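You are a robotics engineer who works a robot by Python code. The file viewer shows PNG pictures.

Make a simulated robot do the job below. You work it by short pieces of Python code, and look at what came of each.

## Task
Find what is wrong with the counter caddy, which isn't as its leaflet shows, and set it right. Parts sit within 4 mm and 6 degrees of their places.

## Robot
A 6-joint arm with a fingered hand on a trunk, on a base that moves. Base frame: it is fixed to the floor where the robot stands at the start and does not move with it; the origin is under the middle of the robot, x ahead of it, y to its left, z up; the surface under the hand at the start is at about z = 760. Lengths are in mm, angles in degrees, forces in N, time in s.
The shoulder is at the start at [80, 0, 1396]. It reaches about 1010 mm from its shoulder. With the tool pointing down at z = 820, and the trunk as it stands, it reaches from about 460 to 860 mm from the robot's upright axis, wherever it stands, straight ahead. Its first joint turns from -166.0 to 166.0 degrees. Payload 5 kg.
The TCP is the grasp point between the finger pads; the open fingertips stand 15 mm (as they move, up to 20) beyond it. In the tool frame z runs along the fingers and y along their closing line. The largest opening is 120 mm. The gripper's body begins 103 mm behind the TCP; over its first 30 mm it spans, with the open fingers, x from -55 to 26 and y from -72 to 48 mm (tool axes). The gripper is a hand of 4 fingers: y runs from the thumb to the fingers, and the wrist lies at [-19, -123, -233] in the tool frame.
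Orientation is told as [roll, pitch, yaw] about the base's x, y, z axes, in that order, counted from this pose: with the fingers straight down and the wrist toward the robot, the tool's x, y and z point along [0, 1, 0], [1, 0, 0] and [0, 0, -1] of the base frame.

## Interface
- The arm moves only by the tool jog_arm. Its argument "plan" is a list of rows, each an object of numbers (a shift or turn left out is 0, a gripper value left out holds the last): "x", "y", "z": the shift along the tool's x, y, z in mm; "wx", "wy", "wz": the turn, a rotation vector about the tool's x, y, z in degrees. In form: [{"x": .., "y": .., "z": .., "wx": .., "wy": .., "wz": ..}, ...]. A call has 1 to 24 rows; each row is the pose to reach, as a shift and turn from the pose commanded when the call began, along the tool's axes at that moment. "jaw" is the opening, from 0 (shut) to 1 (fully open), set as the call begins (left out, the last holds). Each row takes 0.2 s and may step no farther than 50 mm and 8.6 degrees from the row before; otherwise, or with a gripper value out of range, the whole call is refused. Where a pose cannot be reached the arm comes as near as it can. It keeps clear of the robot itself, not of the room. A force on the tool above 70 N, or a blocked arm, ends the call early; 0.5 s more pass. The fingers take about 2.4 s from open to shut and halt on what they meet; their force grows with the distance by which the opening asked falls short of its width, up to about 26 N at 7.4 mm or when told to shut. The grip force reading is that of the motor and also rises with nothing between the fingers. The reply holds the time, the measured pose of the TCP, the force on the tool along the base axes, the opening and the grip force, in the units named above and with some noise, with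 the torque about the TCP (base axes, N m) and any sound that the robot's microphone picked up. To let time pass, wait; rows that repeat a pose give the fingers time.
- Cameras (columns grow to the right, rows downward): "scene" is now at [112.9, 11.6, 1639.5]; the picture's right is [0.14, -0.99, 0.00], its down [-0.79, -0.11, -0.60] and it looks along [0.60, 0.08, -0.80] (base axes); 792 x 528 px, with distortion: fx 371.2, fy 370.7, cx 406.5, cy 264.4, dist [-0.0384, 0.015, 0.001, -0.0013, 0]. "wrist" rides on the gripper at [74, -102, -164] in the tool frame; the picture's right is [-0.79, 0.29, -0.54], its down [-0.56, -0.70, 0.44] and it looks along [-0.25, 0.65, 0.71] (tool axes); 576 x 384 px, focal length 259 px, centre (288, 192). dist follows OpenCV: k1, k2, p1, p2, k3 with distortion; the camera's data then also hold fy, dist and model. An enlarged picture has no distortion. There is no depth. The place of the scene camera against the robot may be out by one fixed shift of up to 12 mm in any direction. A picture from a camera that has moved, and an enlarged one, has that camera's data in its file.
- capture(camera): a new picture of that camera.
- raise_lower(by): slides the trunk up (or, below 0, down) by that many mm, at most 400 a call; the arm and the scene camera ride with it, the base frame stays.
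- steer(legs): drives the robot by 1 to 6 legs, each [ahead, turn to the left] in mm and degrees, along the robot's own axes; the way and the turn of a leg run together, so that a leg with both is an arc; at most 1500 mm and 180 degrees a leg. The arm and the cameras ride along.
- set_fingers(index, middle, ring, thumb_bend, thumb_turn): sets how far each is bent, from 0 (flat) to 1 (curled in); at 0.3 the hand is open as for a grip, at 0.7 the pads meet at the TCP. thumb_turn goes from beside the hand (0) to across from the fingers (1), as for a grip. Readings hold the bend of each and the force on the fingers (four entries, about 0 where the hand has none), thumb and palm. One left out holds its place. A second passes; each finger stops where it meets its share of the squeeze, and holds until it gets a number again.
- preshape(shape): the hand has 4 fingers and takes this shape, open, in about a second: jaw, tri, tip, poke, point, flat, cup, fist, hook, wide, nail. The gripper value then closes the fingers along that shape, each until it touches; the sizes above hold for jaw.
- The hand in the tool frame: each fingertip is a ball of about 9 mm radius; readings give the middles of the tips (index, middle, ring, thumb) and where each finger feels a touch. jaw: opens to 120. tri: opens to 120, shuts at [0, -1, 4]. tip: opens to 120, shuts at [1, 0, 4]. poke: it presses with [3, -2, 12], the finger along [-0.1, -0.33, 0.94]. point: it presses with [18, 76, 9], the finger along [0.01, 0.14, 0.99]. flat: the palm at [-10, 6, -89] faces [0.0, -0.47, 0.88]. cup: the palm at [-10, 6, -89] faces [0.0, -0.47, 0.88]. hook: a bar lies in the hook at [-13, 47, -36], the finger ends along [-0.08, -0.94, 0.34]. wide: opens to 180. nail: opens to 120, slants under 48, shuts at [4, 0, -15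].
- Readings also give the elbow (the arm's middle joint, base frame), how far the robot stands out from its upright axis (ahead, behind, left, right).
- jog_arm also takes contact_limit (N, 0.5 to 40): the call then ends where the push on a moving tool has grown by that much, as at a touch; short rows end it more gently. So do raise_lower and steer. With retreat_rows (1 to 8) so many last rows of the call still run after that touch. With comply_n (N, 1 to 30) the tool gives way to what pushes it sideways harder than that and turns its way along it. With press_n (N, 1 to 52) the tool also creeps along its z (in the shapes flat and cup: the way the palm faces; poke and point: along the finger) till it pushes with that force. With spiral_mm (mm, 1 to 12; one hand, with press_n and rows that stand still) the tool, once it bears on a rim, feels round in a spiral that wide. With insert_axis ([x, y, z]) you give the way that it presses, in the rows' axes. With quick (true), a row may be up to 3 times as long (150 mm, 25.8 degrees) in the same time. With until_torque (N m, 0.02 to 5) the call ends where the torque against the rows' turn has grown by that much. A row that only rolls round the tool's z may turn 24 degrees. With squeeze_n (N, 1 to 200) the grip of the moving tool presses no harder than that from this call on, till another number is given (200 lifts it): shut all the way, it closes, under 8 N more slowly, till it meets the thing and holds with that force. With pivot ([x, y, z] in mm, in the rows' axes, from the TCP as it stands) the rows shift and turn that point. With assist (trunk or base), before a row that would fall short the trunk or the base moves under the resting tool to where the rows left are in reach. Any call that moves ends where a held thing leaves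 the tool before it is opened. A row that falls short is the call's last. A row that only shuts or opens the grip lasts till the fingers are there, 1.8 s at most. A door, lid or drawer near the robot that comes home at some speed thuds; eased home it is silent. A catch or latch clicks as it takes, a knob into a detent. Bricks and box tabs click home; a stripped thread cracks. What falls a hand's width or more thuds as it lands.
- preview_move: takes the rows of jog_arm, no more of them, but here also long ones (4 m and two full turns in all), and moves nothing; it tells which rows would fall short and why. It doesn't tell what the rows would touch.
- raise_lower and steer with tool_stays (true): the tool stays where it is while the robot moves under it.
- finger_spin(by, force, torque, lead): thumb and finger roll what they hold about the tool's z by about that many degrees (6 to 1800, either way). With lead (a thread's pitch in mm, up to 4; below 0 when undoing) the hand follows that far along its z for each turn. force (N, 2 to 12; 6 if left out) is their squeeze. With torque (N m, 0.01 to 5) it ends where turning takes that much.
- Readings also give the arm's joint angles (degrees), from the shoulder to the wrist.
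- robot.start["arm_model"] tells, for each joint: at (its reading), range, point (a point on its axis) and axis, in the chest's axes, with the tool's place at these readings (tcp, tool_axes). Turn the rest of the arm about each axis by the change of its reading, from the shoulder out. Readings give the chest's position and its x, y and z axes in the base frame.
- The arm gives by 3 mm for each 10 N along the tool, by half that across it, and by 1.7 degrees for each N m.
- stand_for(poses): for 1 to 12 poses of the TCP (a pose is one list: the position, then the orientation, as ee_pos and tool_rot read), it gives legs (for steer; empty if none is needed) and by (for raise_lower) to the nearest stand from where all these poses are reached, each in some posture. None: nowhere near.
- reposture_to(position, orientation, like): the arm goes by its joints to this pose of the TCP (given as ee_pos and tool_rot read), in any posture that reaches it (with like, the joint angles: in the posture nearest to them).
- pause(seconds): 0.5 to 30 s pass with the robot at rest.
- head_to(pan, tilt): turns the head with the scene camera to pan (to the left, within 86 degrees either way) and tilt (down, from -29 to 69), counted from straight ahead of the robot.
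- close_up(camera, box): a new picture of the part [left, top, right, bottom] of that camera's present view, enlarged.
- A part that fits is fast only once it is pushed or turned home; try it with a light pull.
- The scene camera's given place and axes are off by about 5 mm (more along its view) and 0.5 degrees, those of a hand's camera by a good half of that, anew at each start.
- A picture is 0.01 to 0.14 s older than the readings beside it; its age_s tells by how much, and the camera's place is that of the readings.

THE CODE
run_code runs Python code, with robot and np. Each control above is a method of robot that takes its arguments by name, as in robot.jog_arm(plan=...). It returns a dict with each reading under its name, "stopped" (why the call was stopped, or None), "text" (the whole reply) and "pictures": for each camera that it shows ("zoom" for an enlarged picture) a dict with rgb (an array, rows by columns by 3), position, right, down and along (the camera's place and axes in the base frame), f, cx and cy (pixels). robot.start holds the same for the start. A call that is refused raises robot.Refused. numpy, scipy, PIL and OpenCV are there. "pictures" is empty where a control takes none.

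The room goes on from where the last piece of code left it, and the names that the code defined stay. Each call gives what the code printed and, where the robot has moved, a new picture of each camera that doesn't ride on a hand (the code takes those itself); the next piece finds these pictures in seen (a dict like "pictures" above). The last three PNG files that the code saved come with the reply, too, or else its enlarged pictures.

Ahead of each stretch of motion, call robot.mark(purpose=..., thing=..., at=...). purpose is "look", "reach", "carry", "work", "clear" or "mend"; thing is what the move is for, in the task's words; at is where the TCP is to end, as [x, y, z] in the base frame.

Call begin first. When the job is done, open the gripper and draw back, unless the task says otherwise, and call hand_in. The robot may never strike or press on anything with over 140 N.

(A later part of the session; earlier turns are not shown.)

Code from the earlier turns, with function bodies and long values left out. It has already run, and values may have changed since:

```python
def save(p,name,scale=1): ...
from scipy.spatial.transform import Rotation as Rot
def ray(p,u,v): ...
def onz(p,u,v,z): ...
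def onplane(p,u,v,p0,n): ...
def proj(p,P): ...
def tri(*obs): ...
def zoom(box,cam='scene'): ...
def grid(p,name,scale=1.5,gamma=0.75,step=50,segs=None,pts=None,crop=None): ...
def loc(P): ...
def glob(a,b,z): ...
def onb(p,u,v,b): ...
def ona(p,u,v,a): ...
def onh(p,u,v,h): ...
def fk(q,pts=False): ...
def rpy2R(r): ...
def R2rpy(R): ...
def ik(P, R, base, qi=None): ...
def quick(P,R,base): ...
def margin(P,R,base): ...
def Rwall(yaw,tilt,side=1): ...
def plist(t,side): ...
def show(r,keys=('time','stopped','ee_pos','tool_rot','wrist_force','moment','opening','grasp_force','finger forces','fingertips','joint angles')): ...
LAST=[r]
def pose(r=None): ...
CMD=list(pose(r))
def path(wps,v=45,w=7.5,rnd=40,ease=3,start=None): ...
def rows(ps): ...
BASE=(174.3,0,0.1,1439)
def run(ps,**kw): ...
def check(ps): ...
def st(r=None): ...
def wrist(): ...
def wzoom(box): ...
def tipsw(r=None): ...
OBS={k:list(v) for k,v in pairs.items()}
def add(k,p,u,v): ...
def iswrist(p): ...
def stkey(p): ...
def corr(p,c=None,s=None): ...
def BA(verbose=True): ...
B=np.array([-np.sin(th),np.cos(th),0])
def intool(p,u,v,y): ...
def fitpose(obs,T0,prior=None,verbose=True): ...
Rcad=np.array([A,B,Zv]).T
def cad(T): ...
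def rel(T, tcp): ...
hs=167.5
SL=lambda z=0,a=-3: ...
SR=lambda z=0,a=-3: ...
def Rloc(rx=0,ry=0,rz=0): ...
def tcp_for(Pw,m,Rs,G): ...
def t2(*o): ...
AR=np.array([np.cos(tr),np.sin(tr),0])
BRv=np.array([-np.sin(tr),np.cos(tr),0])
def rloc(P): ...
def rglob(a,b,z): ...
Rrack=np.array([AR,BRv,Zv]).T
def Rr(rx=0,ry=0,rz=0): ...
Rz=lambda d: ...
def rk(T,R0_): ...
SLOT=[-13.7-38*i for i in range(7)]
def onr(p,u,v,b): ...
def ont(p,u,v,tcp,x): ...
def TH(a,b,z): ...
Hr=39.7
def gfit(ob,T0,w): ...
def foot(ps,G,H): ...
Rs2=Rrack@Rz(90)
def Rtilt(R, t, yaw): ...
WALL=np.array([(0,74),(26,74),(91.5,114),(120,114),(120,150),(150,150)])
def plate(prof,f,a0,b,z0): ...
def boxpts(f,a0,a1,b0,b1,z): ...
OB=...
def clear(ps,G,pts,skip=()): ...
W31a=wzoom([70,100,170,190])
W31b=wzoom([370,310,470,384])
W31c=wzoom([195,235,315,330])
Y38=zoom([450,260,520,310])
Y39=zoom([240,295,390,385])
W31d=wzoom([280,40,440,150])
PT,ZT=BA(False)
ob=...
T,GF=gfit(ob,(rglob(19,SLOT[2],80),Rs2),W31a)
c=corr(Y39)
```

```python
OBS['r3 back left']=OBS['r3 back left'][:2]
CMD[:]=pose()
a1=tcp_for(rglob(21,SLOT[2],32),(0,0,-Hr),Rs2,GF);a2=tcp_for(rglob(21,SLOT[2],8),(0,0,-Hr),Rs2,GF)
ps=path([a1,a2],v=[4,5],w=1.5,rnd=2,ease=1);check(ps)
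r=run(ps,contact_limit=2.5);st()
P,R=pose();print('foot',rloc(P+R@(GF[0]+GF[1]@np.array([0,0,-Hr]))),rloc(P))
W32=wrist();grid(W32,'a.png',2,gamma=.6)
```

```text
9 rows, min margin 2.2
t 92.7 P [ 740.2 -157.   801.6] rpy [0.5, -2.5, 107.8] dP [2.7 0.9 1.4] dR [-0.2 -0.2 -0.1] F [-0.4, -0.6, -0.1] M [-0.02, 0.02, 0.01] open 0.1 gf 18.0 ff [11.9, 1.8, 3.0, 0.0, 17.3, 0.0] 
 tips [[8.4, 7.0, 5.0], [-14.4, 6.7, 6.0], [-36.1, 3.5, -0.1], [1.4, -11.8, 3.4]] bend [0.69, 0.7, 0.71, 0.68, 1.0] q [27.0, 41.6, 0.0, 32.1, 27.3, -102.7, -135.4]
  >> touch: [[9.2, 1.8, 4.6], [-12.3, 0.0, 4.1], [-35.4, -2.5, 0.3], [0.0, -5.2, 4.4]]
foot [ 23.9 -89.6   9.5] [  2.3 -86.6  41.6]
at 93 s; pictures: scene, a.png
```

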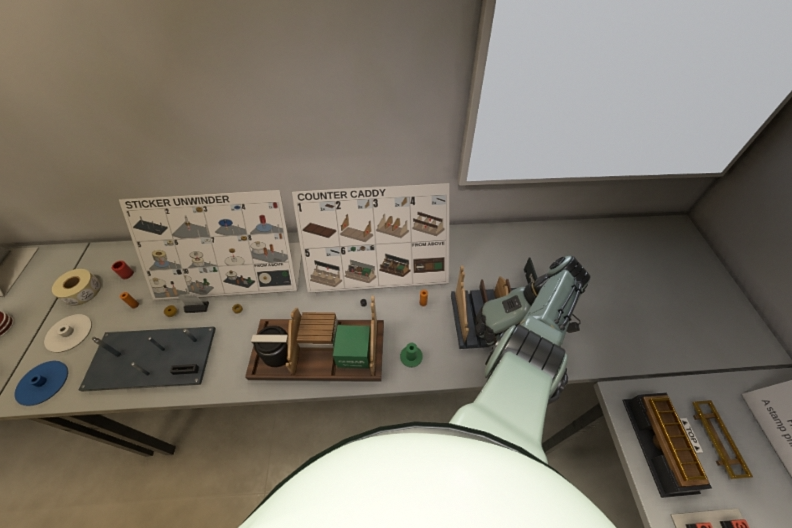

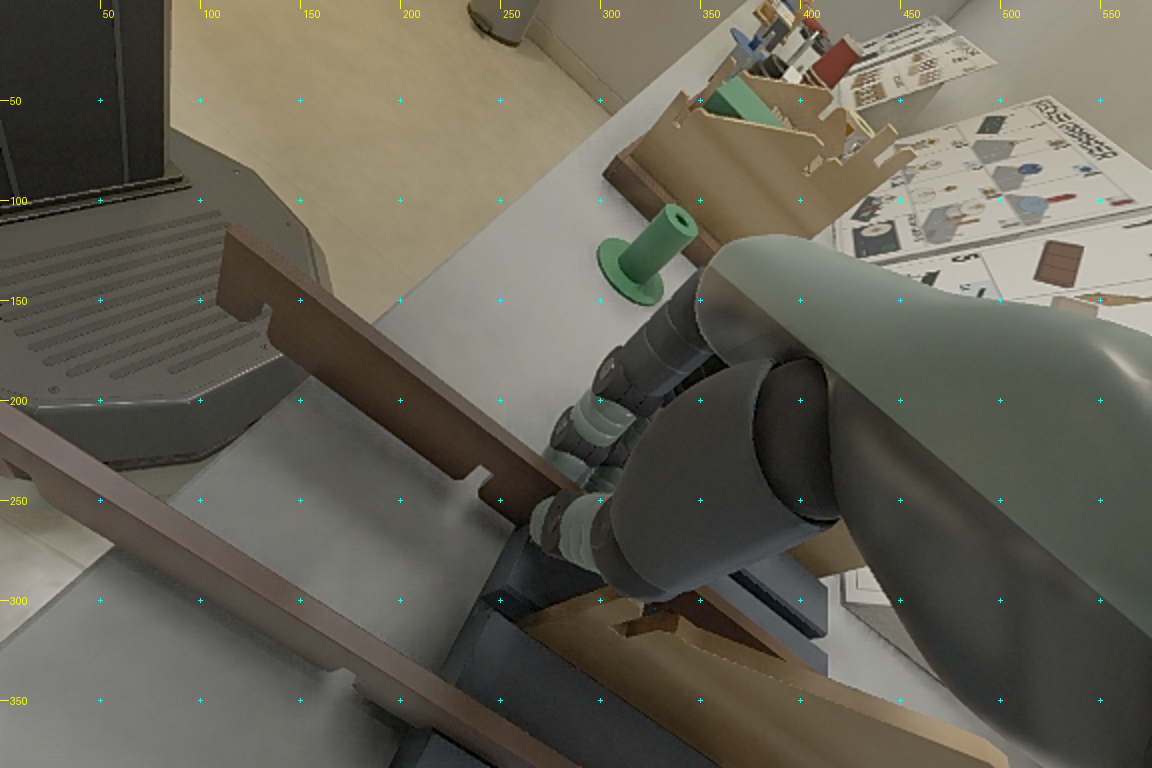

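```python
CMD[:]=pose();FR_REL=pose()
robot.mark(purpose='clear',thing='front rail of the counter caddy',at=(CMD[0]+[-10,0,40]).tolist())
r=run([tuple(CMD)],jaw=0.11);st()
TILT=25
Rw0=Rwall(11.9,TILT,1)
gw=(rglob(14.8+85.5,SLOT[0],5.5+105.2),Rw0)
hw=(gw[0]-Rw0[:,2]*50,Rw0)
P0,R0=CMD
wp=[(P0-4*AR+[0,0,28],Rtilt(R0,8,11.9)),(P0-3*AR+8*BRv+[0,0,72],Rtilt(R0,30,11.9)),(hw[0]-20*AR-25*BRv+[0,0,2],Rtilt(Rw0,4,11.9)),hw]
ps=path(wp,v=[15,25,35,25],rnd=[10,20,15],ease=2);check(ps);print([round(float(margin(P,R,BASE))) for P,R in ps],margin(*gw,BASE))
HAND=np.array([[8,18,5],[-14,18,5],[-36,18,0],[0,-18,4],[8,30,-13],[-36,30,-17],[-36,46,-43],[8,46,-40],[0,-28,-20],[0,-40,-50],[0,-55,-85],[10,-60,-110],[-40,-55,-115],[10,30,-95],[-45,30,-95],[74,-102,-164]],float)
clear(ps,(np.zeros(3),np.eye(3)),HAND,skip=('rwall','div3','lids','green','pack'))
```

```text
t 94.1 P [ 740.1 -157.   801.5] rpy [0.4, -2.5, 107.8] dP [-0.1  0.  -0.1] dR [ 0.  -0.1 -0. ] F [0.6, -0.2, -0.5] M [0.0, 0.02, 0.01] open 16.2 gf 0.1 ff [0.0, 0.0, 0.0, 0.1, 0.0, 0.0] 
 tips [[8.0, 16.0, 4.1], [-14.1, 15.0, 4.0], [-35.9, 15.0, -0.6], [-0.3, -18.8, 3.6]] bend [0.66, 0.66, 0.66, 0.64, 1.0] q [27.0, 41.6, 0.0, 32.2, 27.3, -102.7, -135.4]
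11 rows, min margin 3.5
[4, 7, 4, 3, 4, 5, 6, 8, 9, 10, 10] 17.15583262603728
{'spool': (132, 10), 'leaf': (165, 10), 'wall0': (26, 0), 'divr': (14, 0), 'sign': (112, 0), 'brail': (53, 0)} lowest 798
at 94 s; pictures: scene
```

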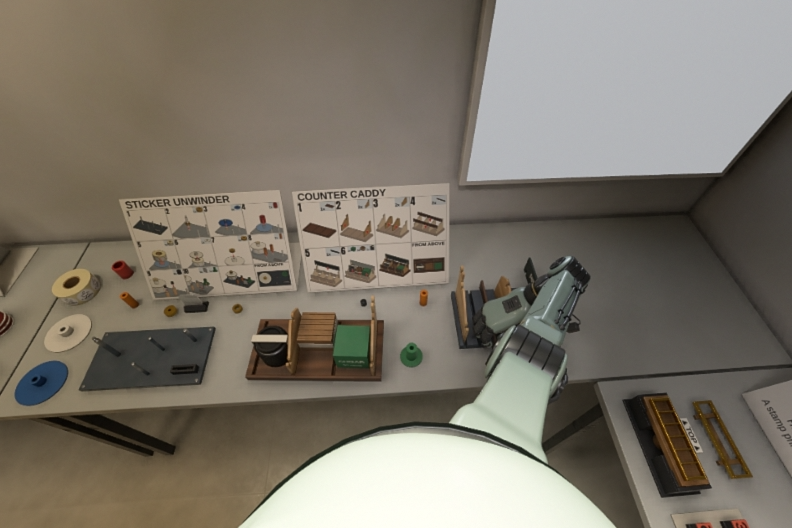

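```python
robot.mark(purpose='reach',thing='spare end wall of the counter caddy',at=gw[0].tolist())
r=run(ps);st()
r=robot.preshape(shape='tri');LAST[0]=r;st()
W33=wrist();grid(W33,'a.png',2,gamma=.6)
Y40=zoom([430,250,570,400]);grid(Y40,'b.png')
```

```text
t 96.7 P [798.9 -71.7 915.1] rpy [-25.4, -0.2, 102.0] dP [-1.5 -1.9 -0.9] dR [ 0.3 -0.3  0.1] F [1.1, 0.2, 0.0] M [0.01, -0.01, 0.0] open 14.7 gf 0.1 ff [0.1, 0.1, 0.0, 0.0, 0.1, 0.0] 
 tips [[8.0, 16.0, 4.1], [-14.1, 15.0, 4.0], [-35.9, 15.0, -0.6], [0.3, -17.0, 2.5]] bend [0.66, 0.66, 0.66, 0.65, 1.0] q [23.2, 23.3, 0.0, 82.2, 45.6, -104.9, -121.1]
t 97.6 P [799.2 -71.7 914.8] rpy [-25.4, -0.3, 102.0] dP [-1.2 -1.9 -1.2] dR [ 0.4 -0.3  0.1] F [0.5, -1.0, -0.6] M [-0.01, 0.02, 0.02] open 113.0 gf 0.0 ff [0.0, 0.1, 0.0, 0.0, 0.0, 0.0] 
 tips [[10.8, 67.7, 3.9], [-11.3, 65.6, 5.9], [-32.9, -9.8, -61.1], [0.1, -68.1, 3.3]] bend [0.31, 0.32, 0.93, 0.34, 0.98] q [23.3, 23.2, 0.0, 82.2, 45.7, -104.8, -121.2]
at 98 s; pictures: scene, a.png, b.png
```

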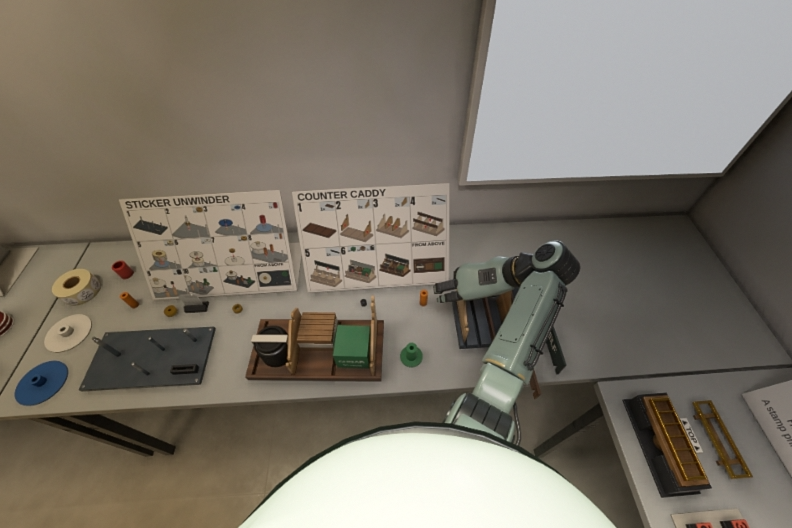

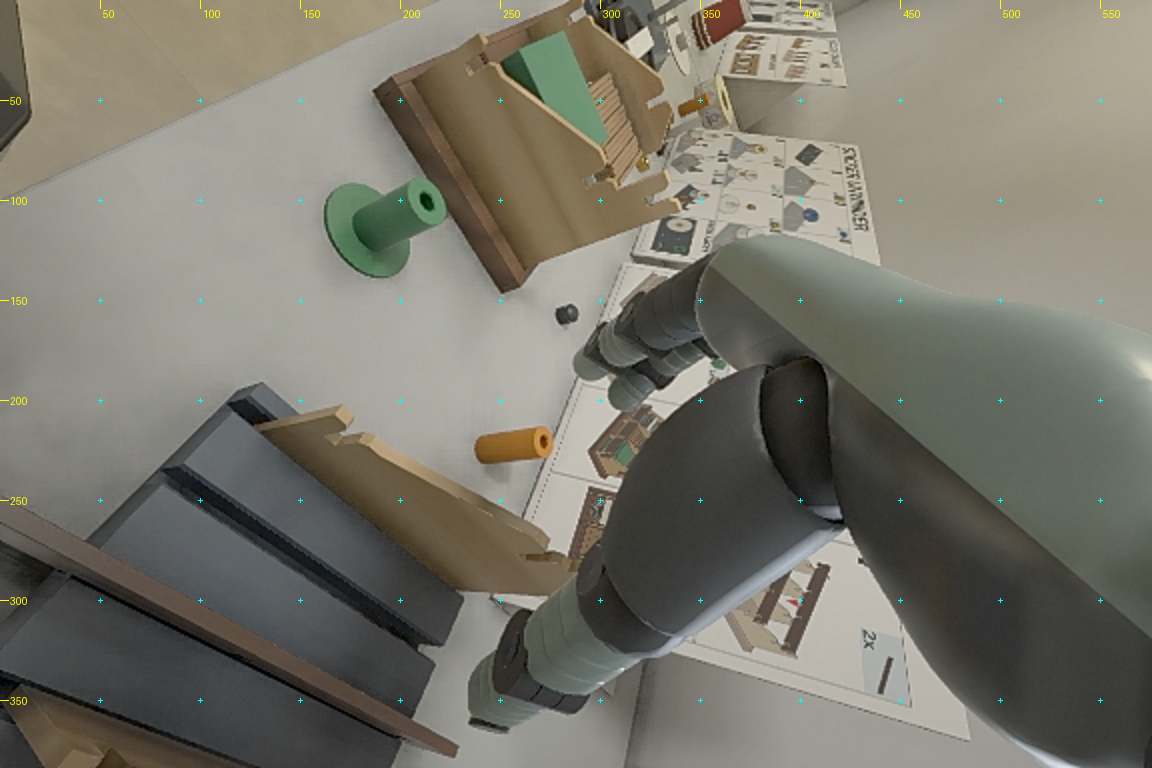

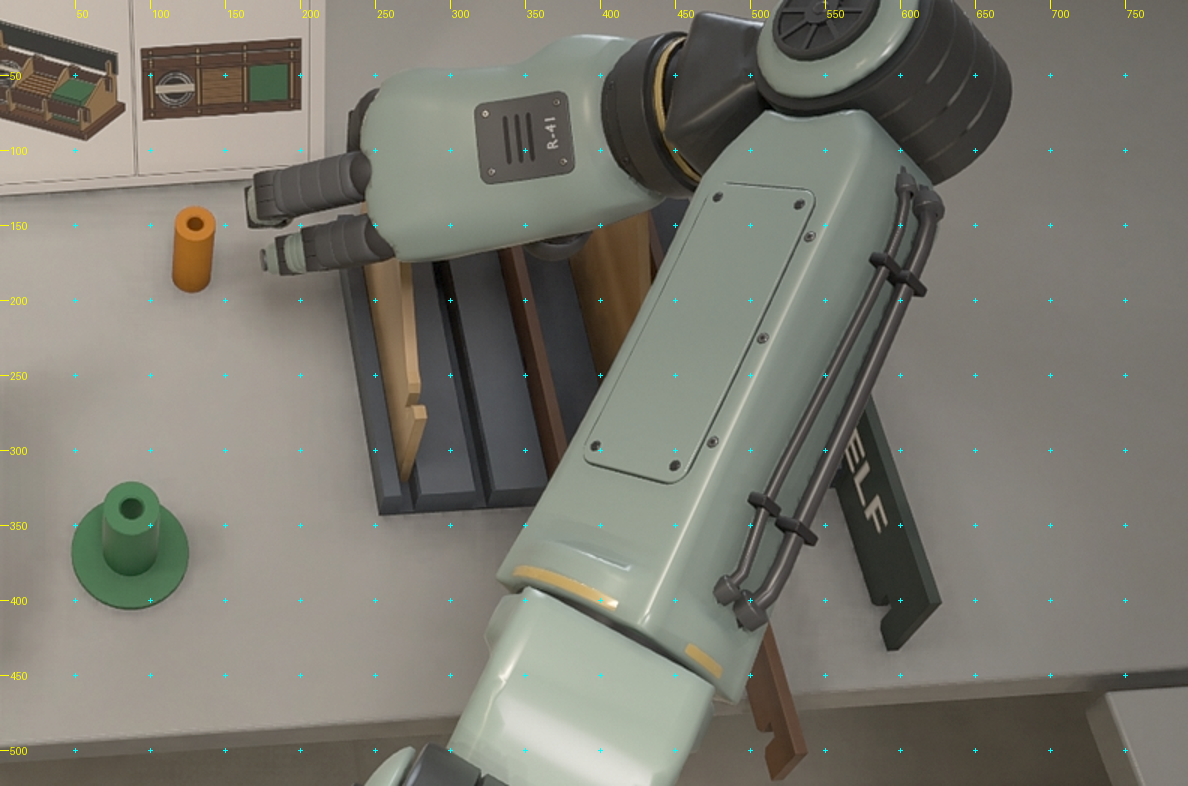

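```python
W33a=wzoom([105,180,205,250]);W33b=wzoom([200,235,300,320]);Y41=zoom([450,300,490,352])
grid(W33a,'a.png',2,gamma=.6);grid(W33b,'b.png',2,gamma=.6);grid(Y41,'c.png')
```

```text
at 98 s; pictures: a.png, b.png, c.png
```

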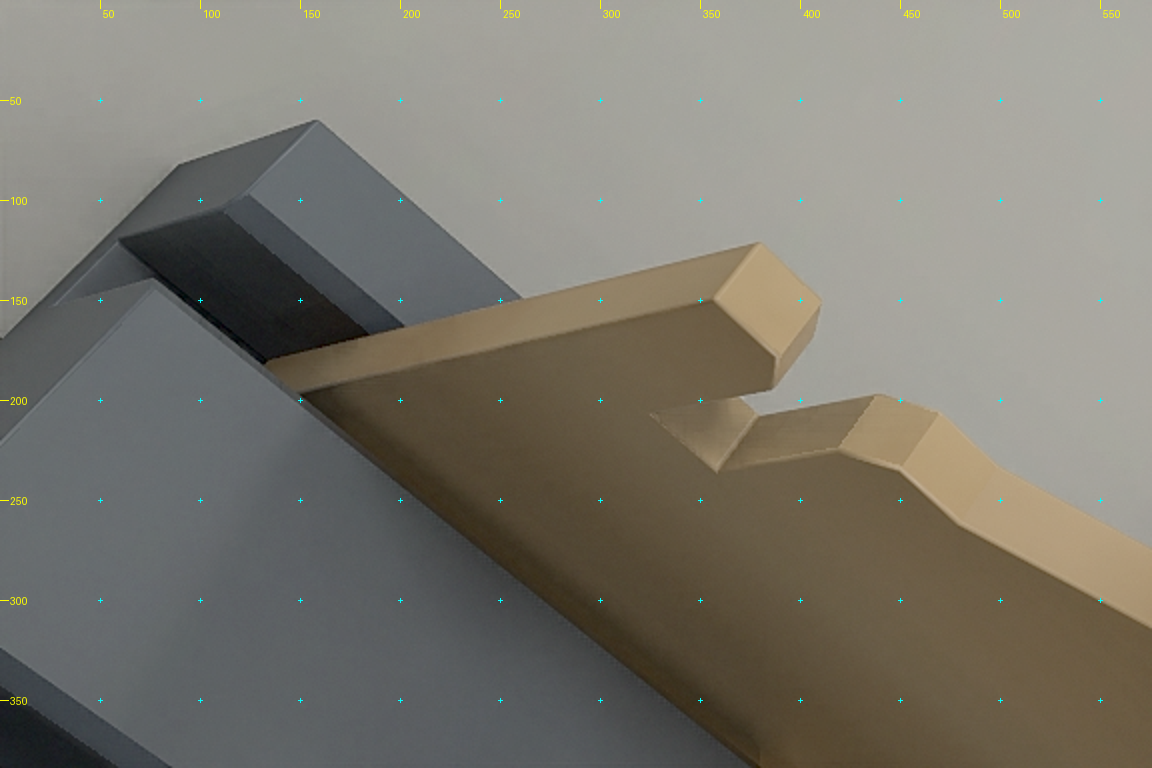

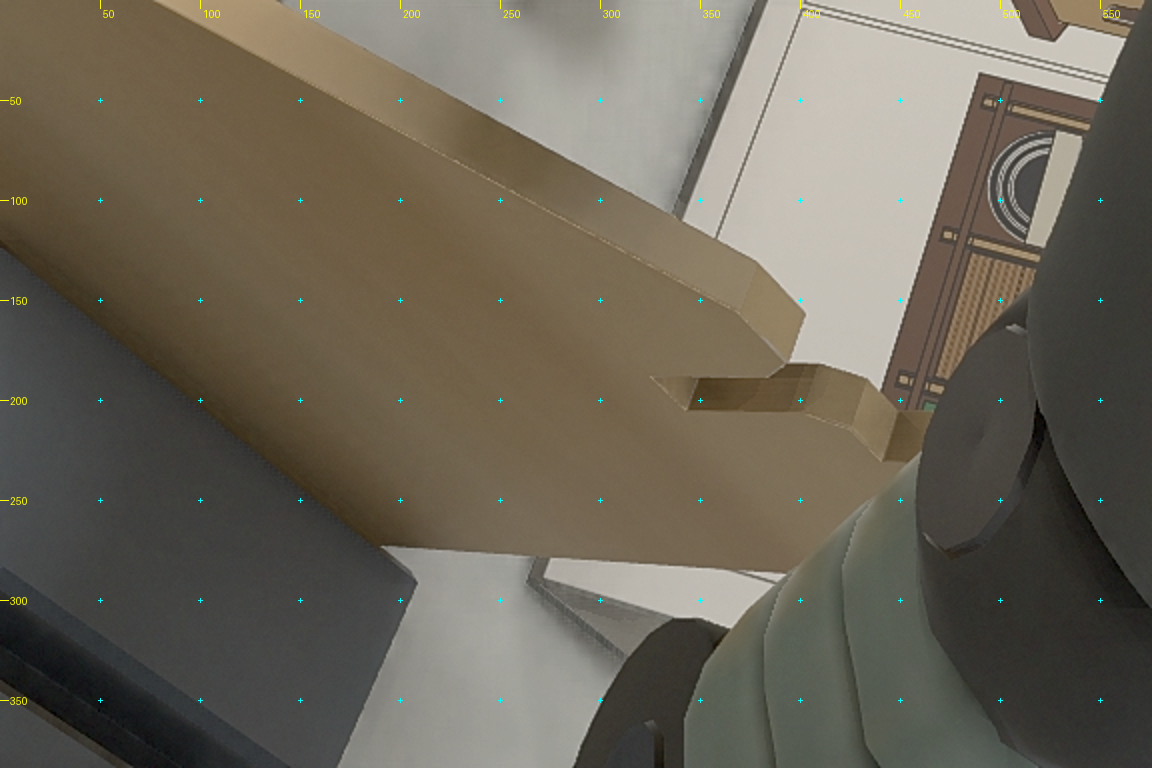

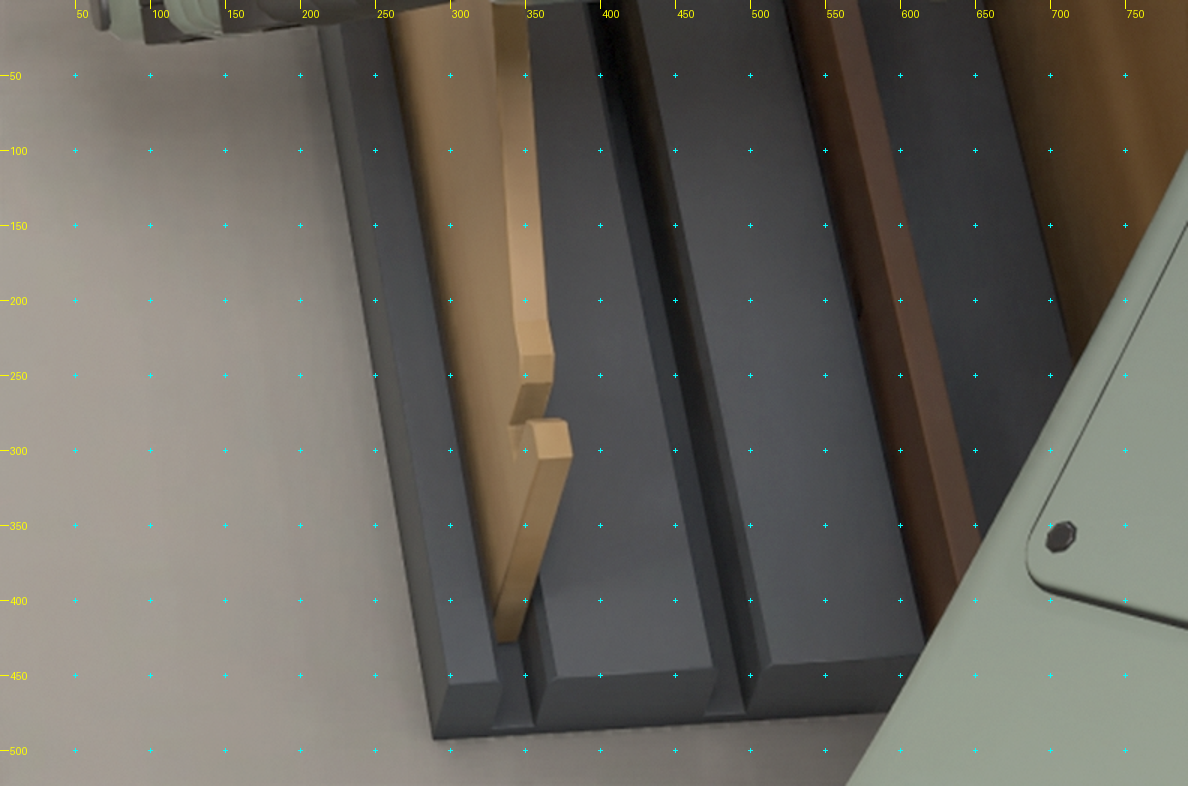

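```python
for x in [('rack FLtop',W33a,158,60),('rack FLtop',Y41,299,456),('rack FLbot',W33a,89,82),('rack FLbot',Y41,288,493),('rwall front',W33a,357,150),('rwall front',Y41,381,305),('rwall frontL',W33a,379.5,121),('rwall frontL',Y41,359,306),('green hole',W33,213,100),('FRtop',W33,194.5,38.5),('BRtop',W33,260.5,143)]: add(*x)
PT,ZT=BA(False)
for k in ('rack FLtop','rack FLbot','rwall front','rwall frontL','rwall top'): print(k,rloc(PT[k]))
br=rloc(PT['rwall front'])[1]
for w,u,v in [(W33a,357,150),(W33a,151,197),(W33a,388,177),(W33a,386,194),(W33a,324,206),(W33a,358,236),(W33a,419,225),(W33a,451,235),(W33a,479,261),(W33b,369,155),(W33b,393,181),(W33b,325,188),(W33b,343,205),(W33b,425,213),(W33b,440,230),(W33b,191,272),(W33b,395,286)]: print(u,v,onr(w,u,v,br))
print('front foot',onr(Y41,345,428,br+0.3))
```

```text
scene [-0.07, -6.38, -2.55, -0.1, 0.24, -0.14] 
wrist [0.33, 0.21, 3.55, 0.06, 0.12, 0.12] table 760.7 cost 101.2 known res [1.6 1.9 2.6 3.2 1.7]
rack FLtop [-0.6 -0.6 23.2]
rack FLbot [-0.8 -0.8  0.3]
rwall front [ 14.5 -17.4  78.3]
rwall frontL [ 14.4 -11.7  78.4]
rwall top [163.3 -16.8 153.9]
357 150 [ 14.5 -17.4  78.3]
151 197 [ 14.4 -17.4  19.7]
388 177 [ 20.5 -17.4  78.6]
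386 194 [ 23.5 -17.4  74.4]
324 206 [ 23.5 -17.4  58.3]
358 236 [ 30.8 -17.4  58.2]
419 225 [ 30.7 -17.4  74.1]
451 235 [ 33.8 -17.4  78.5]
479 261 [ 40.1 -17.4  78.4]
369 155 [106.  -17.4 118.2]
393 181 [115.8 -17.4 117.8]
325 188 [118.9 -17.4  97.7]
343 205 [125.9 -17.4  97.8]
425 213 [128.5 -17.4 118.1]
440 230 [135.6 -17.4 117.6]
191 272 [163.5 -17.4  19.2]
395 286 [163.8 -17.4  87.8]
front foot [ 12.8 -17.1   9.1]
at 98 s; pictures: none, as the robot has not moved
```

```python
CMD[:]=pose()
gw=(rglob(14.4+85.5,-14.5,4.5+105.2),Rw0)
r=run(path([(gw[0]-Rw0[:,2]*18,Rw0),gw],v=[10,6],rnd=0,ease=1.5),jaw=0.18);st();print(rloc(pose()[0]))
CMD[:]=pose()
r=run([gw],jaw=0,squeeze_n=18);st();print(r.get('mean force'));P,R=pose();print(rloc(P),[rloc(P+R@np.array(t)) for t in r.get('touch',[]) if t is not None and len(t)==3])
W34=wrist();grid(W34,'a.png',2,gamma=.6)
```

```text
t 99.9 P [820.4 -65.7 869.6] rpy [-24.9, -0.2, 102.0] dP [-0.4  0.6 -0.1] dR [0.2 0.1 0.1] F [-0.3, 0.0, -0.7] M [0.01, 0.02, 0.01] open 24.1 gf 6.1 ff [0.0, 0.0, 0.1, 0.0, 0.1, 0.0] 
 tips [[11.0, 16.9, 3.5], [-12.0, 18.0, 4.4], [-32.8, -8.3, -66.6], [0.8, -22.3, 2.9]] bend [0.65, 0.65, 0.96, 0.6, 1.0] q [21.6, 25.6, 0.0, 70.8, 44.1, -97.8, -126.2]
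[ 99.6 -13.8 109.6]
t 100.6 P [820.9 -66.  870.1] rpy [-24.7, 0.2, 102.1] dP [0.1 0.3 0.4] dR [-0.3  0.3  0.2] F [-0.6, 0.0, 0.0] M [0.02, -0.01, -0.03] open 8.2 gf 0.1 ff [0.1, 0.0, 0.0, 0.0, 0.1, 0.2] 
 tips [[10.9, 11.1, 5.0], [-10.7, 10.4, 4.8], [-32.8, -9.0, -64.6], [0.1, -17.2, 2.9]] bend [0.68, 0.69, 0.95, 0.65, 1.0] q [21.5, 25.5, 0.0, 71.2, 43.7, -97.8, -126.1]
None
[100.  -14.2 110.1] []
at 101 s; pictures: scene, a.png
```

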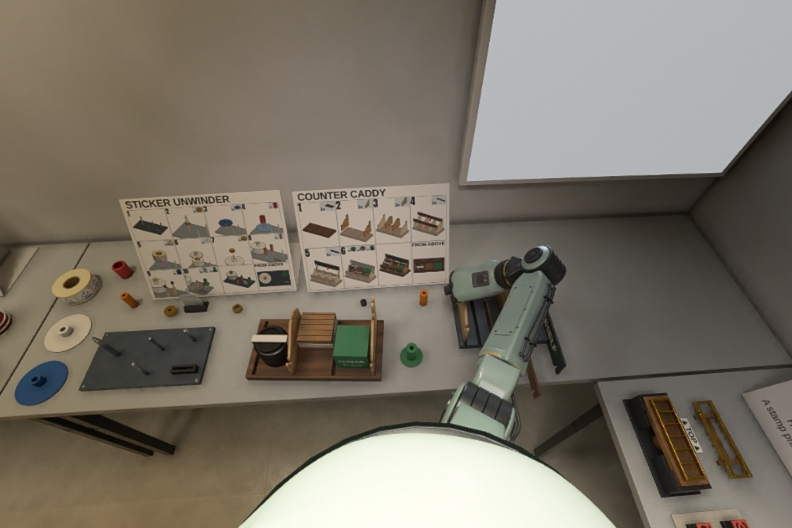

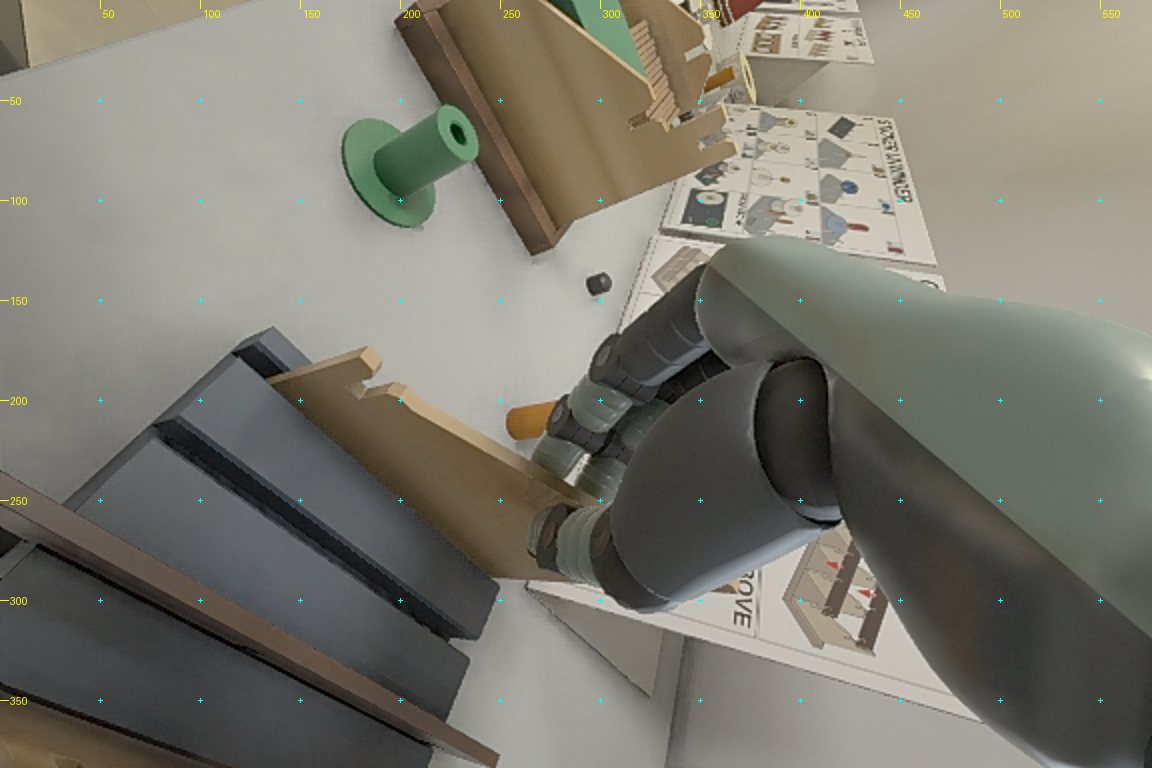

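```python
r=robot.pause(seconds=0.5);LAST[0]=r;st();print(r.get('mean force'));P,R=pose();print(rloc(P),[rloc(P+R@np.array(t)) for t in r.get('touch',[]) if t is not None and len(t)==3])
```

```text
t 101.2 P [821.6 -64.5 869.8] rpy [-24.7, 0.1, 102.1] dP [0.8 1.8 0.1] dR [-0.2  0.3  0.2] F [0.6, 0.9, 0.8] M [-0.01, 0.0, 0.03] open 3.7 gf 18.1 ff [6.8, 7.4, 0.1, 0.0, 14.1, 0.1] 
 tips [[10.5, 8.5, 4.0], [-11.1, 6.9, 3.3], [-32.2, -8.0, -68.7], [1.1, -10.8, 3.2]] bend [0.7, 0.7, 0.97, 0.68, 1.0] q [21.5, 25.6, 0.0, 71.2, 43.7, -97.7, -126.1]
  >> touch: [[10.4, 1.0, 3.6], [-11.8, 1.2, 3.6], -, [0.7, -5.9, 2.7]]
[-0.43, -0.33, 0.41]
[101.  -12.9 109.8] [array([ 93.1, -11.9, 102.2]), array([113.3, -11.6, 111.5]), array([101.6, -18.8, 107.1])]
at 101 s; pictures: scene
```

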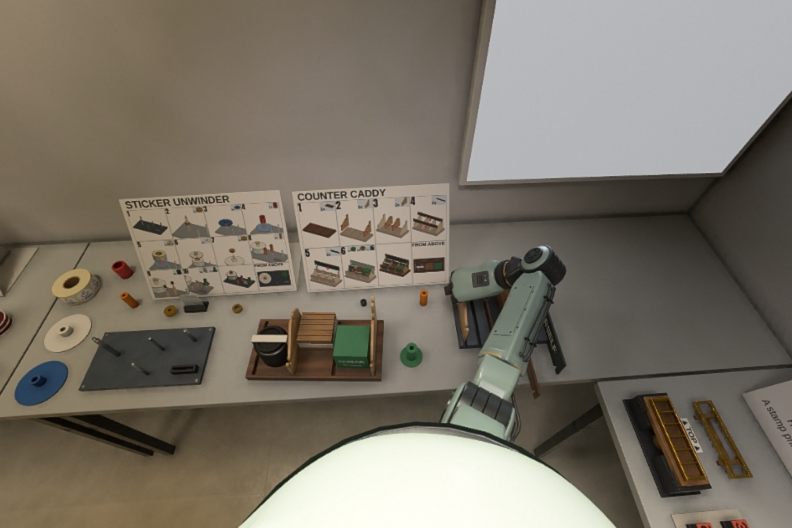

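```python
CMD[:]=pose();P0,R0=CMD
GW=rel((rglob(14.4,-15.2,4.5),Rrack),pose());print(GW[0])
WALLP=np.array([[s,0,h] for s in np.arange(0,150,7.4) for h in np.linspace(0,np.interp(s,WALL[:,0]+np.arange(6)*1e-3,WALL[:,1]),8)])
hv=tcp_for(glob(81.5,327,37),(74.6,0,0),Rcad,GW);print(loc(hv[0]),R2rpy(hv[1]))
wp=[(P0+[0,0,45],R0),(P0+[-25,45,150],Rtilt(R0,6,11.9)),(glob(85,40,290),Rtilt(hv[1],4,7.65)),(hv[0]+[0,0,140]-15*B,hv[1]),(hv[0]+[0,0,60],hv[1]),hv]
ps=path(wp,v=[14,40,48,48,35,22],rnd=[20,50,60,40,10]);check(ps);print([round(float(margin(P,R,BASE))) for P,R in ps])
OB['frail']=np.array([rglob(a,SLOT[2],45) for a in np.arange(-144,192,4)])
clear(ps,GW,WALLP,skip=('wall0',))
```

```text
[122.7  -1.8  59.5]
[ 93.5 329.3 142.3] [-24.7   0.1  97.8]
25 rows, min margin 5.4
[17, 16, 15, 13, 11, 9, 7, 6, 5, 6, 7, 9, 11, 13, 16, 18, 21, 23, 29, 34, 38, 42, 44, 46, 46]
{'rwall': (22, 11), 'div3': (55, 16), 'lids': (14, 20), 'green': (76, 12), 'pack': (94, 16), 'spool': (80, 5), 'leaf': (49, 1), 'divr': (113, 1), 'sign': (227, 0), 'brail': (151, 2), 'frail': (75, 1)} lowest 765
at 101 s; pictures: none, as the robot has not moved
```

```python
wp=[(P0+[0,0,45],R0),(P0+[-25,45,158],Rtilt(R0,7,11.9)),(glob(85,40,297),Rtilt(hv[1],4,7.65)),(hv[0]+[0,0,140]-15*B,hv[1]),(hv[0]+[0,0,60],hv[1]),hv]
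ps=path(wp,v=[16,44,49,49,40,25],rnd=[20,50,60,40,10],ease=2.5);check(ps);clear(ps,GW,WALLP,skip=('wall0',))
robot.mark(purpose='carry',thing='spare end wall of the counter caddy',at=glob(92,321,116).tolist())
r=run(ps);st()
W35=wrist();grid(W35,'a.png',2,gamma=.6)
Y42=zoom([215,270,345,385]);grid(Y42,'b.png')
```

```text
23 rows, min margin 5.0
{'rwall': (29, 11), 'div3': (57, 15), 'lids': (14, 18), 'green': (82, 11), 'pack': (97, 15), 'spool': (81, 4), 'leaf': (49, 0), 'divr': (113, 1), 'sign': (227, 1), 'brail': (151, 1), 'frail': (75, 1)} lowest 765
t 106.2 P [652.3 456.5 901.4] rpy [-24.8, 0.4, 97.6] dP [ 0.6 -0.8 -0.9] dR [-0.3 -0.1 -0.2] F [0.2, 0.1, -0.4] M [0.02, 0.01, -0.03] open 2.6 gf 18.2 ff [7.8, 8.1, 0.0, 0.1, 15.9, 0.0] 
 tips [[11.0, 7.0, 5.0], [-11.1, 6.9, 3.3], [-33.4, -4.7, -79.0], [0.6, -12.2, 2.9]] bend [0.7, 0.7, 1.0, 0.67, 1.0] q [-43.8, 13.4, 0.0, 94.6, 17.8, -68.3, -62.7]
  >> touch: [[11.3, 1.1, 3.2], [-10.6, -0.4, 4.3], -, [-0.5, -5.1, 2.3]]
at 106 s; pictures: scene, a.png, b.png
```

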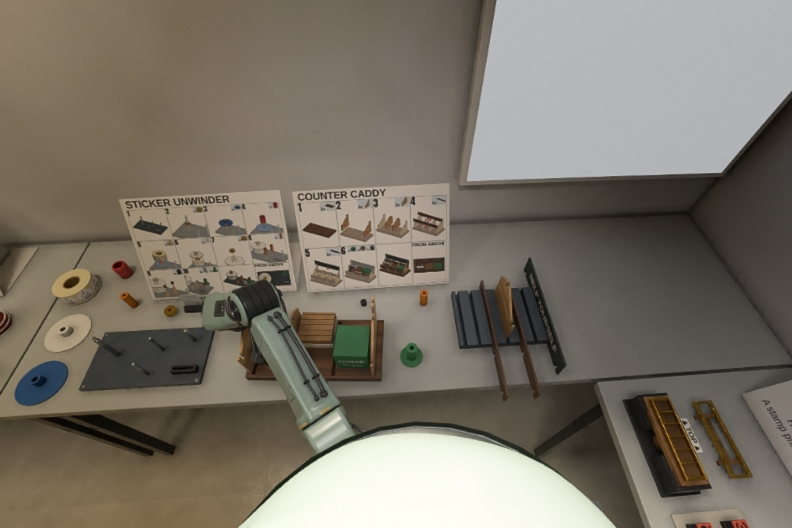

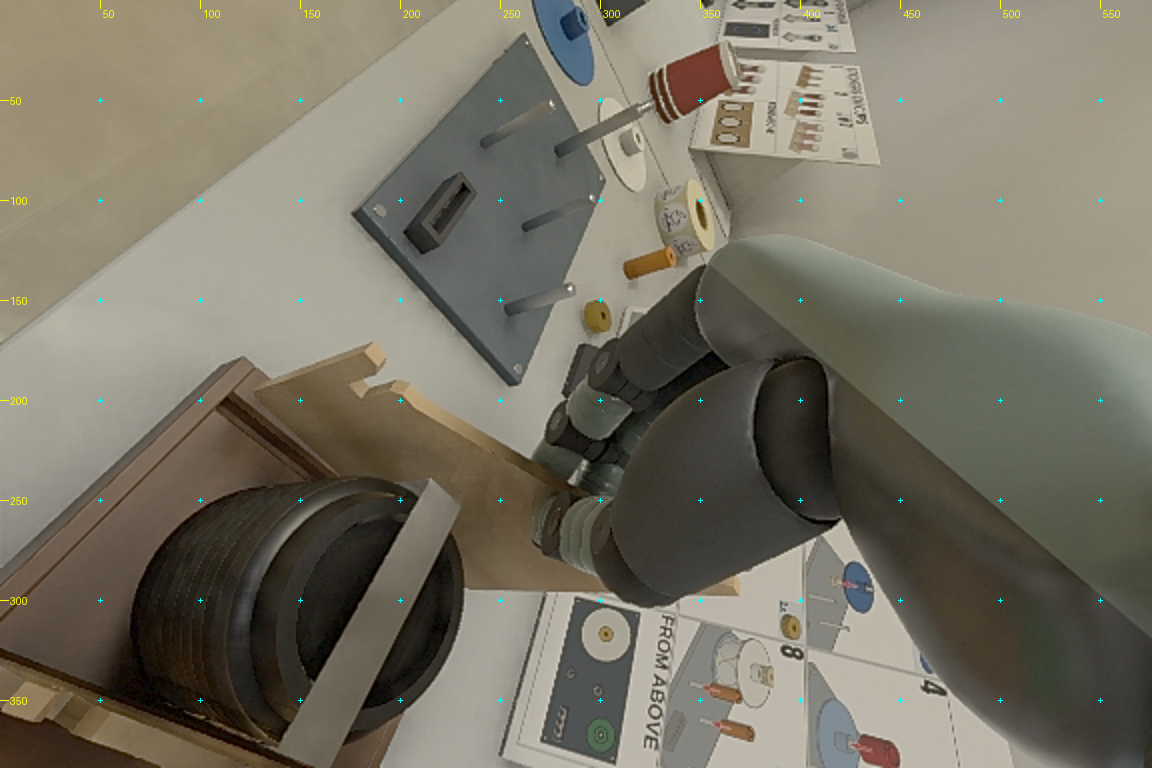

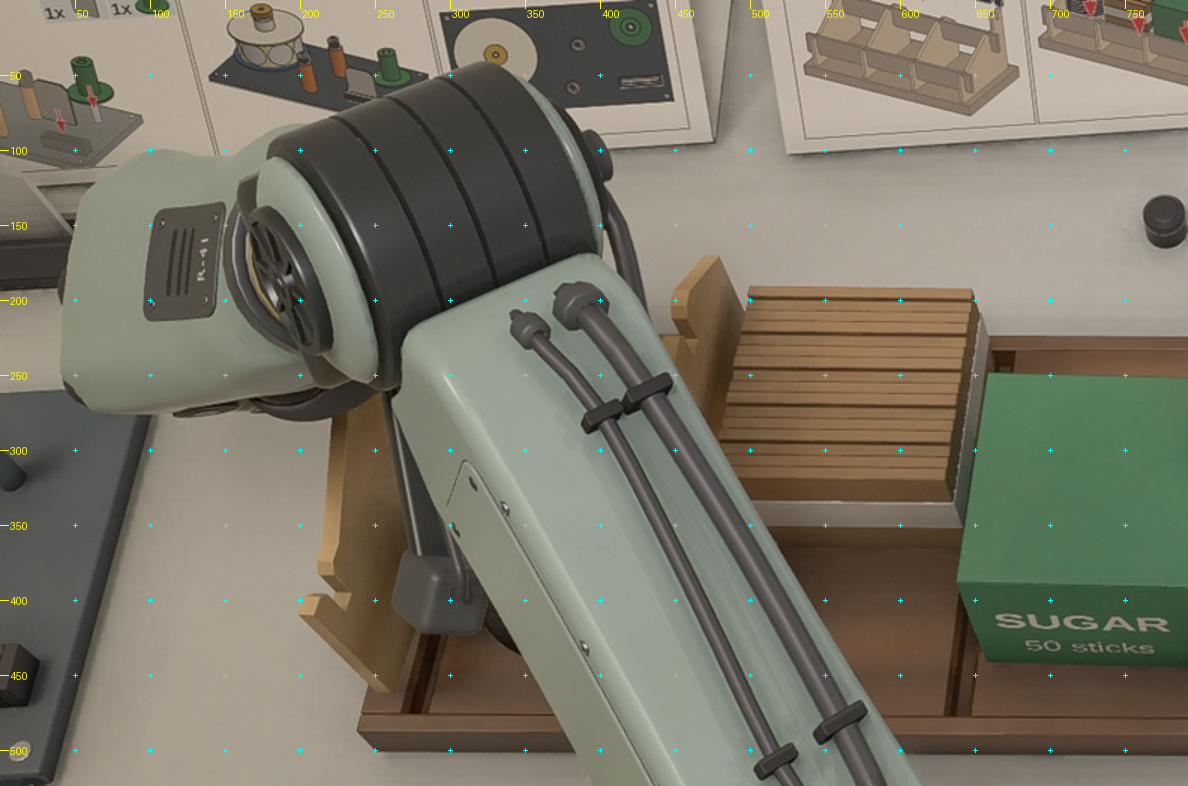

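```python
W35a=wzoom([100,160,215,237]);W35b=wzoom([300,255,400,322]);Y43=zoom([228,335,278,385])
grid(W35a,'a.png',2,gamma=.55);grid(W35b,'b.png',2,gamma=.6);grid(Y43,'c.png',gamma=.6)
```

```text
at 106 s; pictures: a.png, b.png, c.png
```

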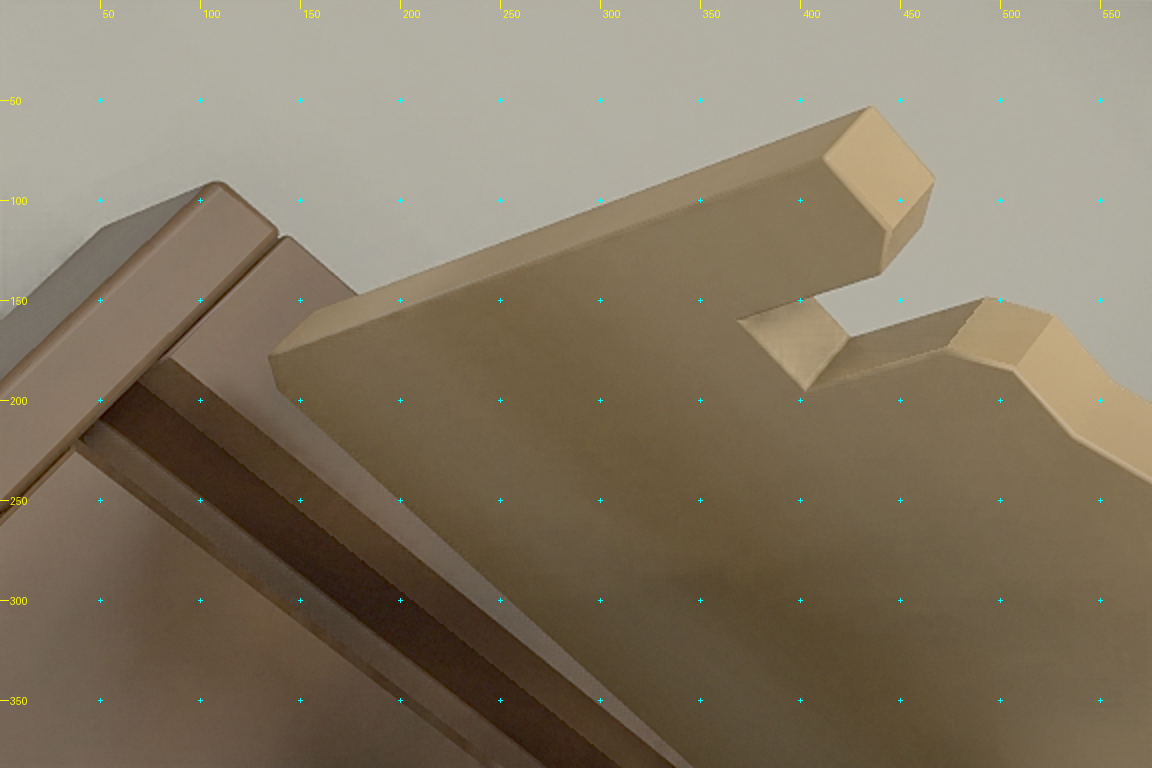

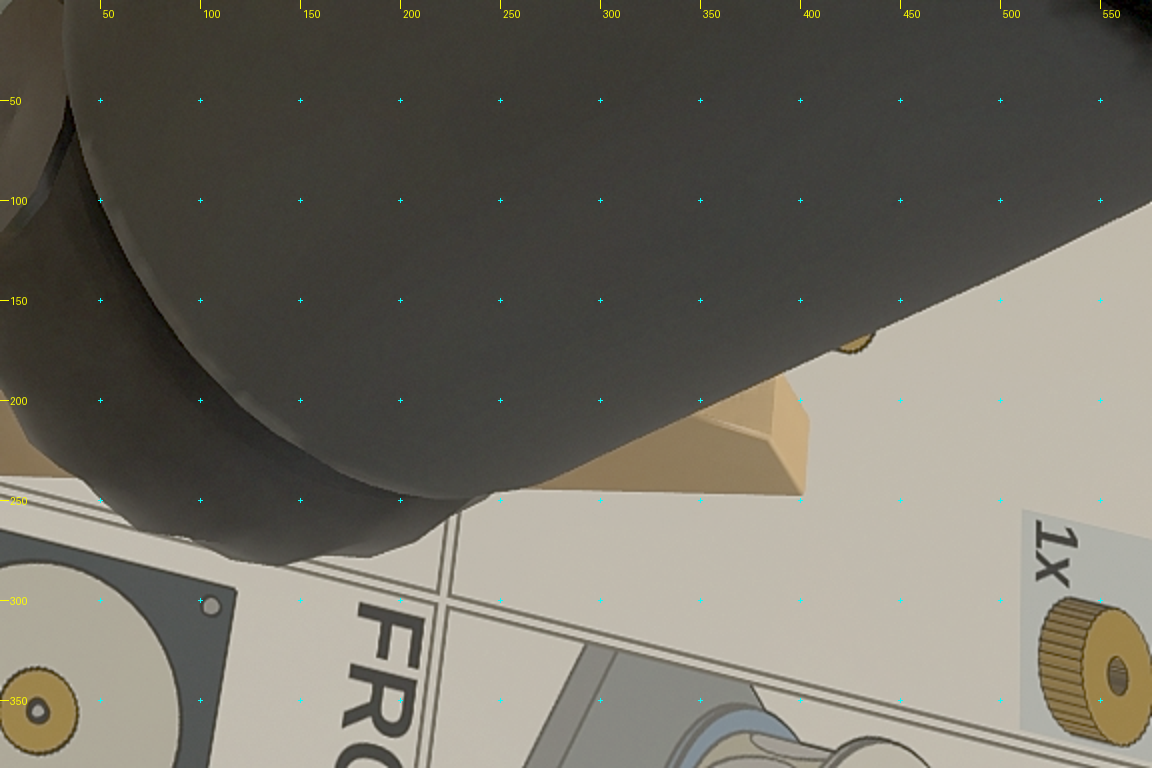

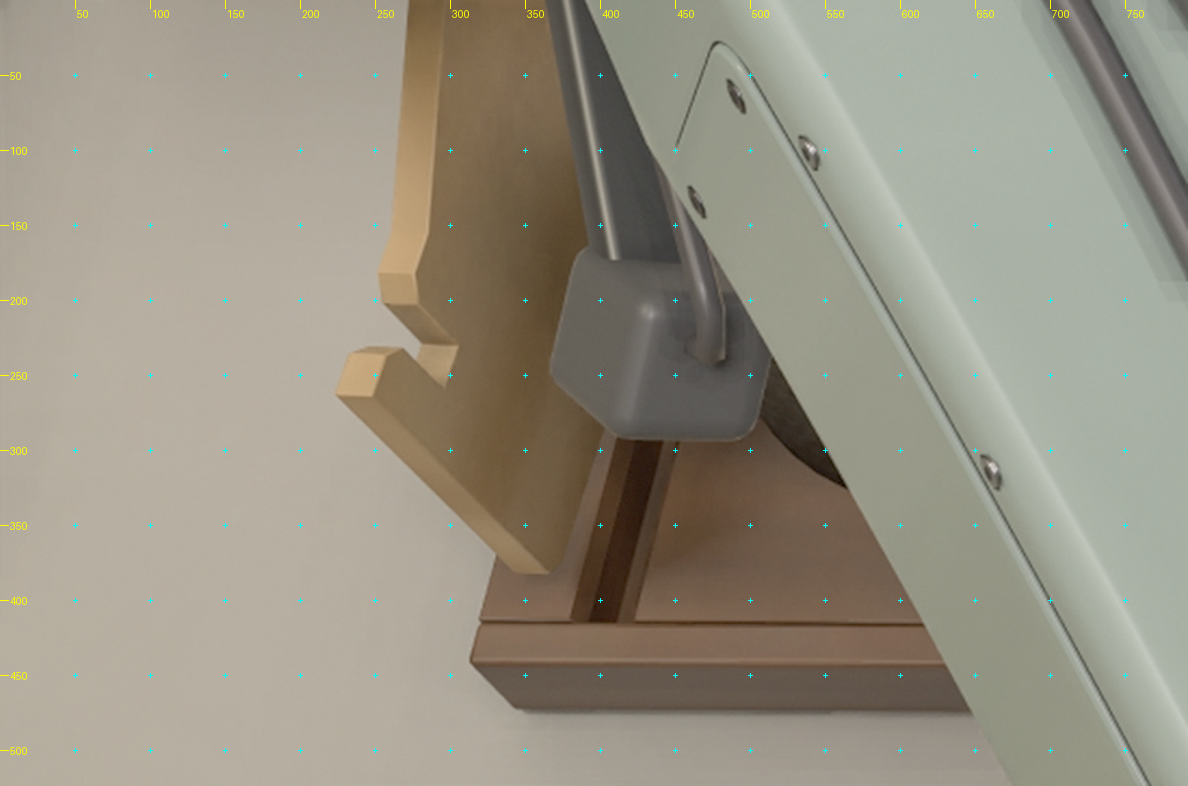

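```python
for x in [('FLtop',W35a,108,89),('FLtop',Y43,312,441),('FLbot',W35a,51,113),('FLbot',Y43,344,472),('g0 FL',W35a,85,178),('g0 FL',Y43,380,413),('g0 FR',W35a,37,224),('g0 FR',Y43,423,414),('bail FL',W35,214.5,239),('bail BL',W35,230,251.5)]: add(*x)
PT,ZT=BA(False)
for k in ['BLtop','FLtop','FRtop','BRtop','rim F','rim B','g0 FL','g0 FR','g0 BL','g0 BR','groove3 FR','bail FL']: print(k,loc(PT[k]))
print('local',t2((W35a,85,178),(Y43,380,413)),t2((W35a,37,224),(Y43,423,414)),t2((W35a,133.5,178),(Y43,365,382)),t2((W35a,411,79),(Y43,247,264)))
def wfit(ob,T0,w):
    T=fitpose(ob,T0);G=rel(T,w['tcp']);print('in hand',G[0],np.degrees(Rot.from_matrix(G[1]@GW0[1].T).as_rotvec()));return T,G
GW0=GW
ob=[(W35a,411,79,(0,-3,73.8)),(W35a,435.5,53,(0,3,73.8)),(W35a,133.5,178,(0,-3,3)),(W35a,368,160,(9.1,-3,53.8)),(W35a,403,195,(16.3,-3,53.8)),(W35a,536,218,(25.6,-3,73.8)),(W35b,401.5,247.5,(149.3,-3,149.6)),(W35b,405,210,(149.3,3,149.6)),
(Y43,247,264,(0,-3,73.8)),(Y43,224,264,(0,3,73.8)),(Y43,365,382,(0,-3,3)),(Y43,342,381,(0,3,3)),(Y43,297,258,(9.1,-3,53.8))]
T,GW=wfit(ob,(glob(7,327,37),Rcad),W35a);print(cad(T))
for m in ((0,0,0),(149.3,0,0)): print(loc(T[0]+T[1]@np.array(m)))
```

```text
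scene [-1.09, -5.66, -3.07, -0.03, 0.3, -0.12] 
wrist [0.26, -0.15, 3.12, 0.06, 0.2, 0.16] table 761.7 cost 112.4 known res [1.7 1.6 2.2 2.8 1.5]
BLtop [163.5 337.5  23.7]
FLtop [ -1.1 336.7  24.9]
FRtop [ 0.5 -1.5 23.2]
BRtop [164.2  -0.9  23.5]
rim F [ 6.8 -0.9 23.8]
rim B [158.8  -0.9  23.5]
g0 FL [  6.2 322.9  24.1]
g0 FR [  6.1 312.4  24.1]
g0 BL [155.1 323.1  26.8]
g0 BR [155.7 312.6  25.7]
groove3 FR [ 7.2 13.7 22. ]
bail FL [ 57.8 310.4 104.3]
local (array([  6.8, 323.8,  21.8]), [0.1, 0.1]) (array([  6.6, 313.3,  21.8]), [0.0, 0.0]) (array([  9.1, 323.2,  35.9]), [0.1, 0.1]) (array([  9.8, 326.5, 106.3]), [0.1, 0.1])
res [0.1 0.2 0.1 0.2 0.2 0.2 0.2 0.2 0.7 0.8 0.4 0.4 0.2]
in hand [122.   -2.9  60.4] [2.8 0.4 1.7]
(array([  8.7, 324.8,  35.4]), array([-2.2,  0.3, -3. ]))
[  8.7 324.8  35.4]
[157.8 317.   34.7]
at 106 s; pictures: none, as the robot has not moved
```

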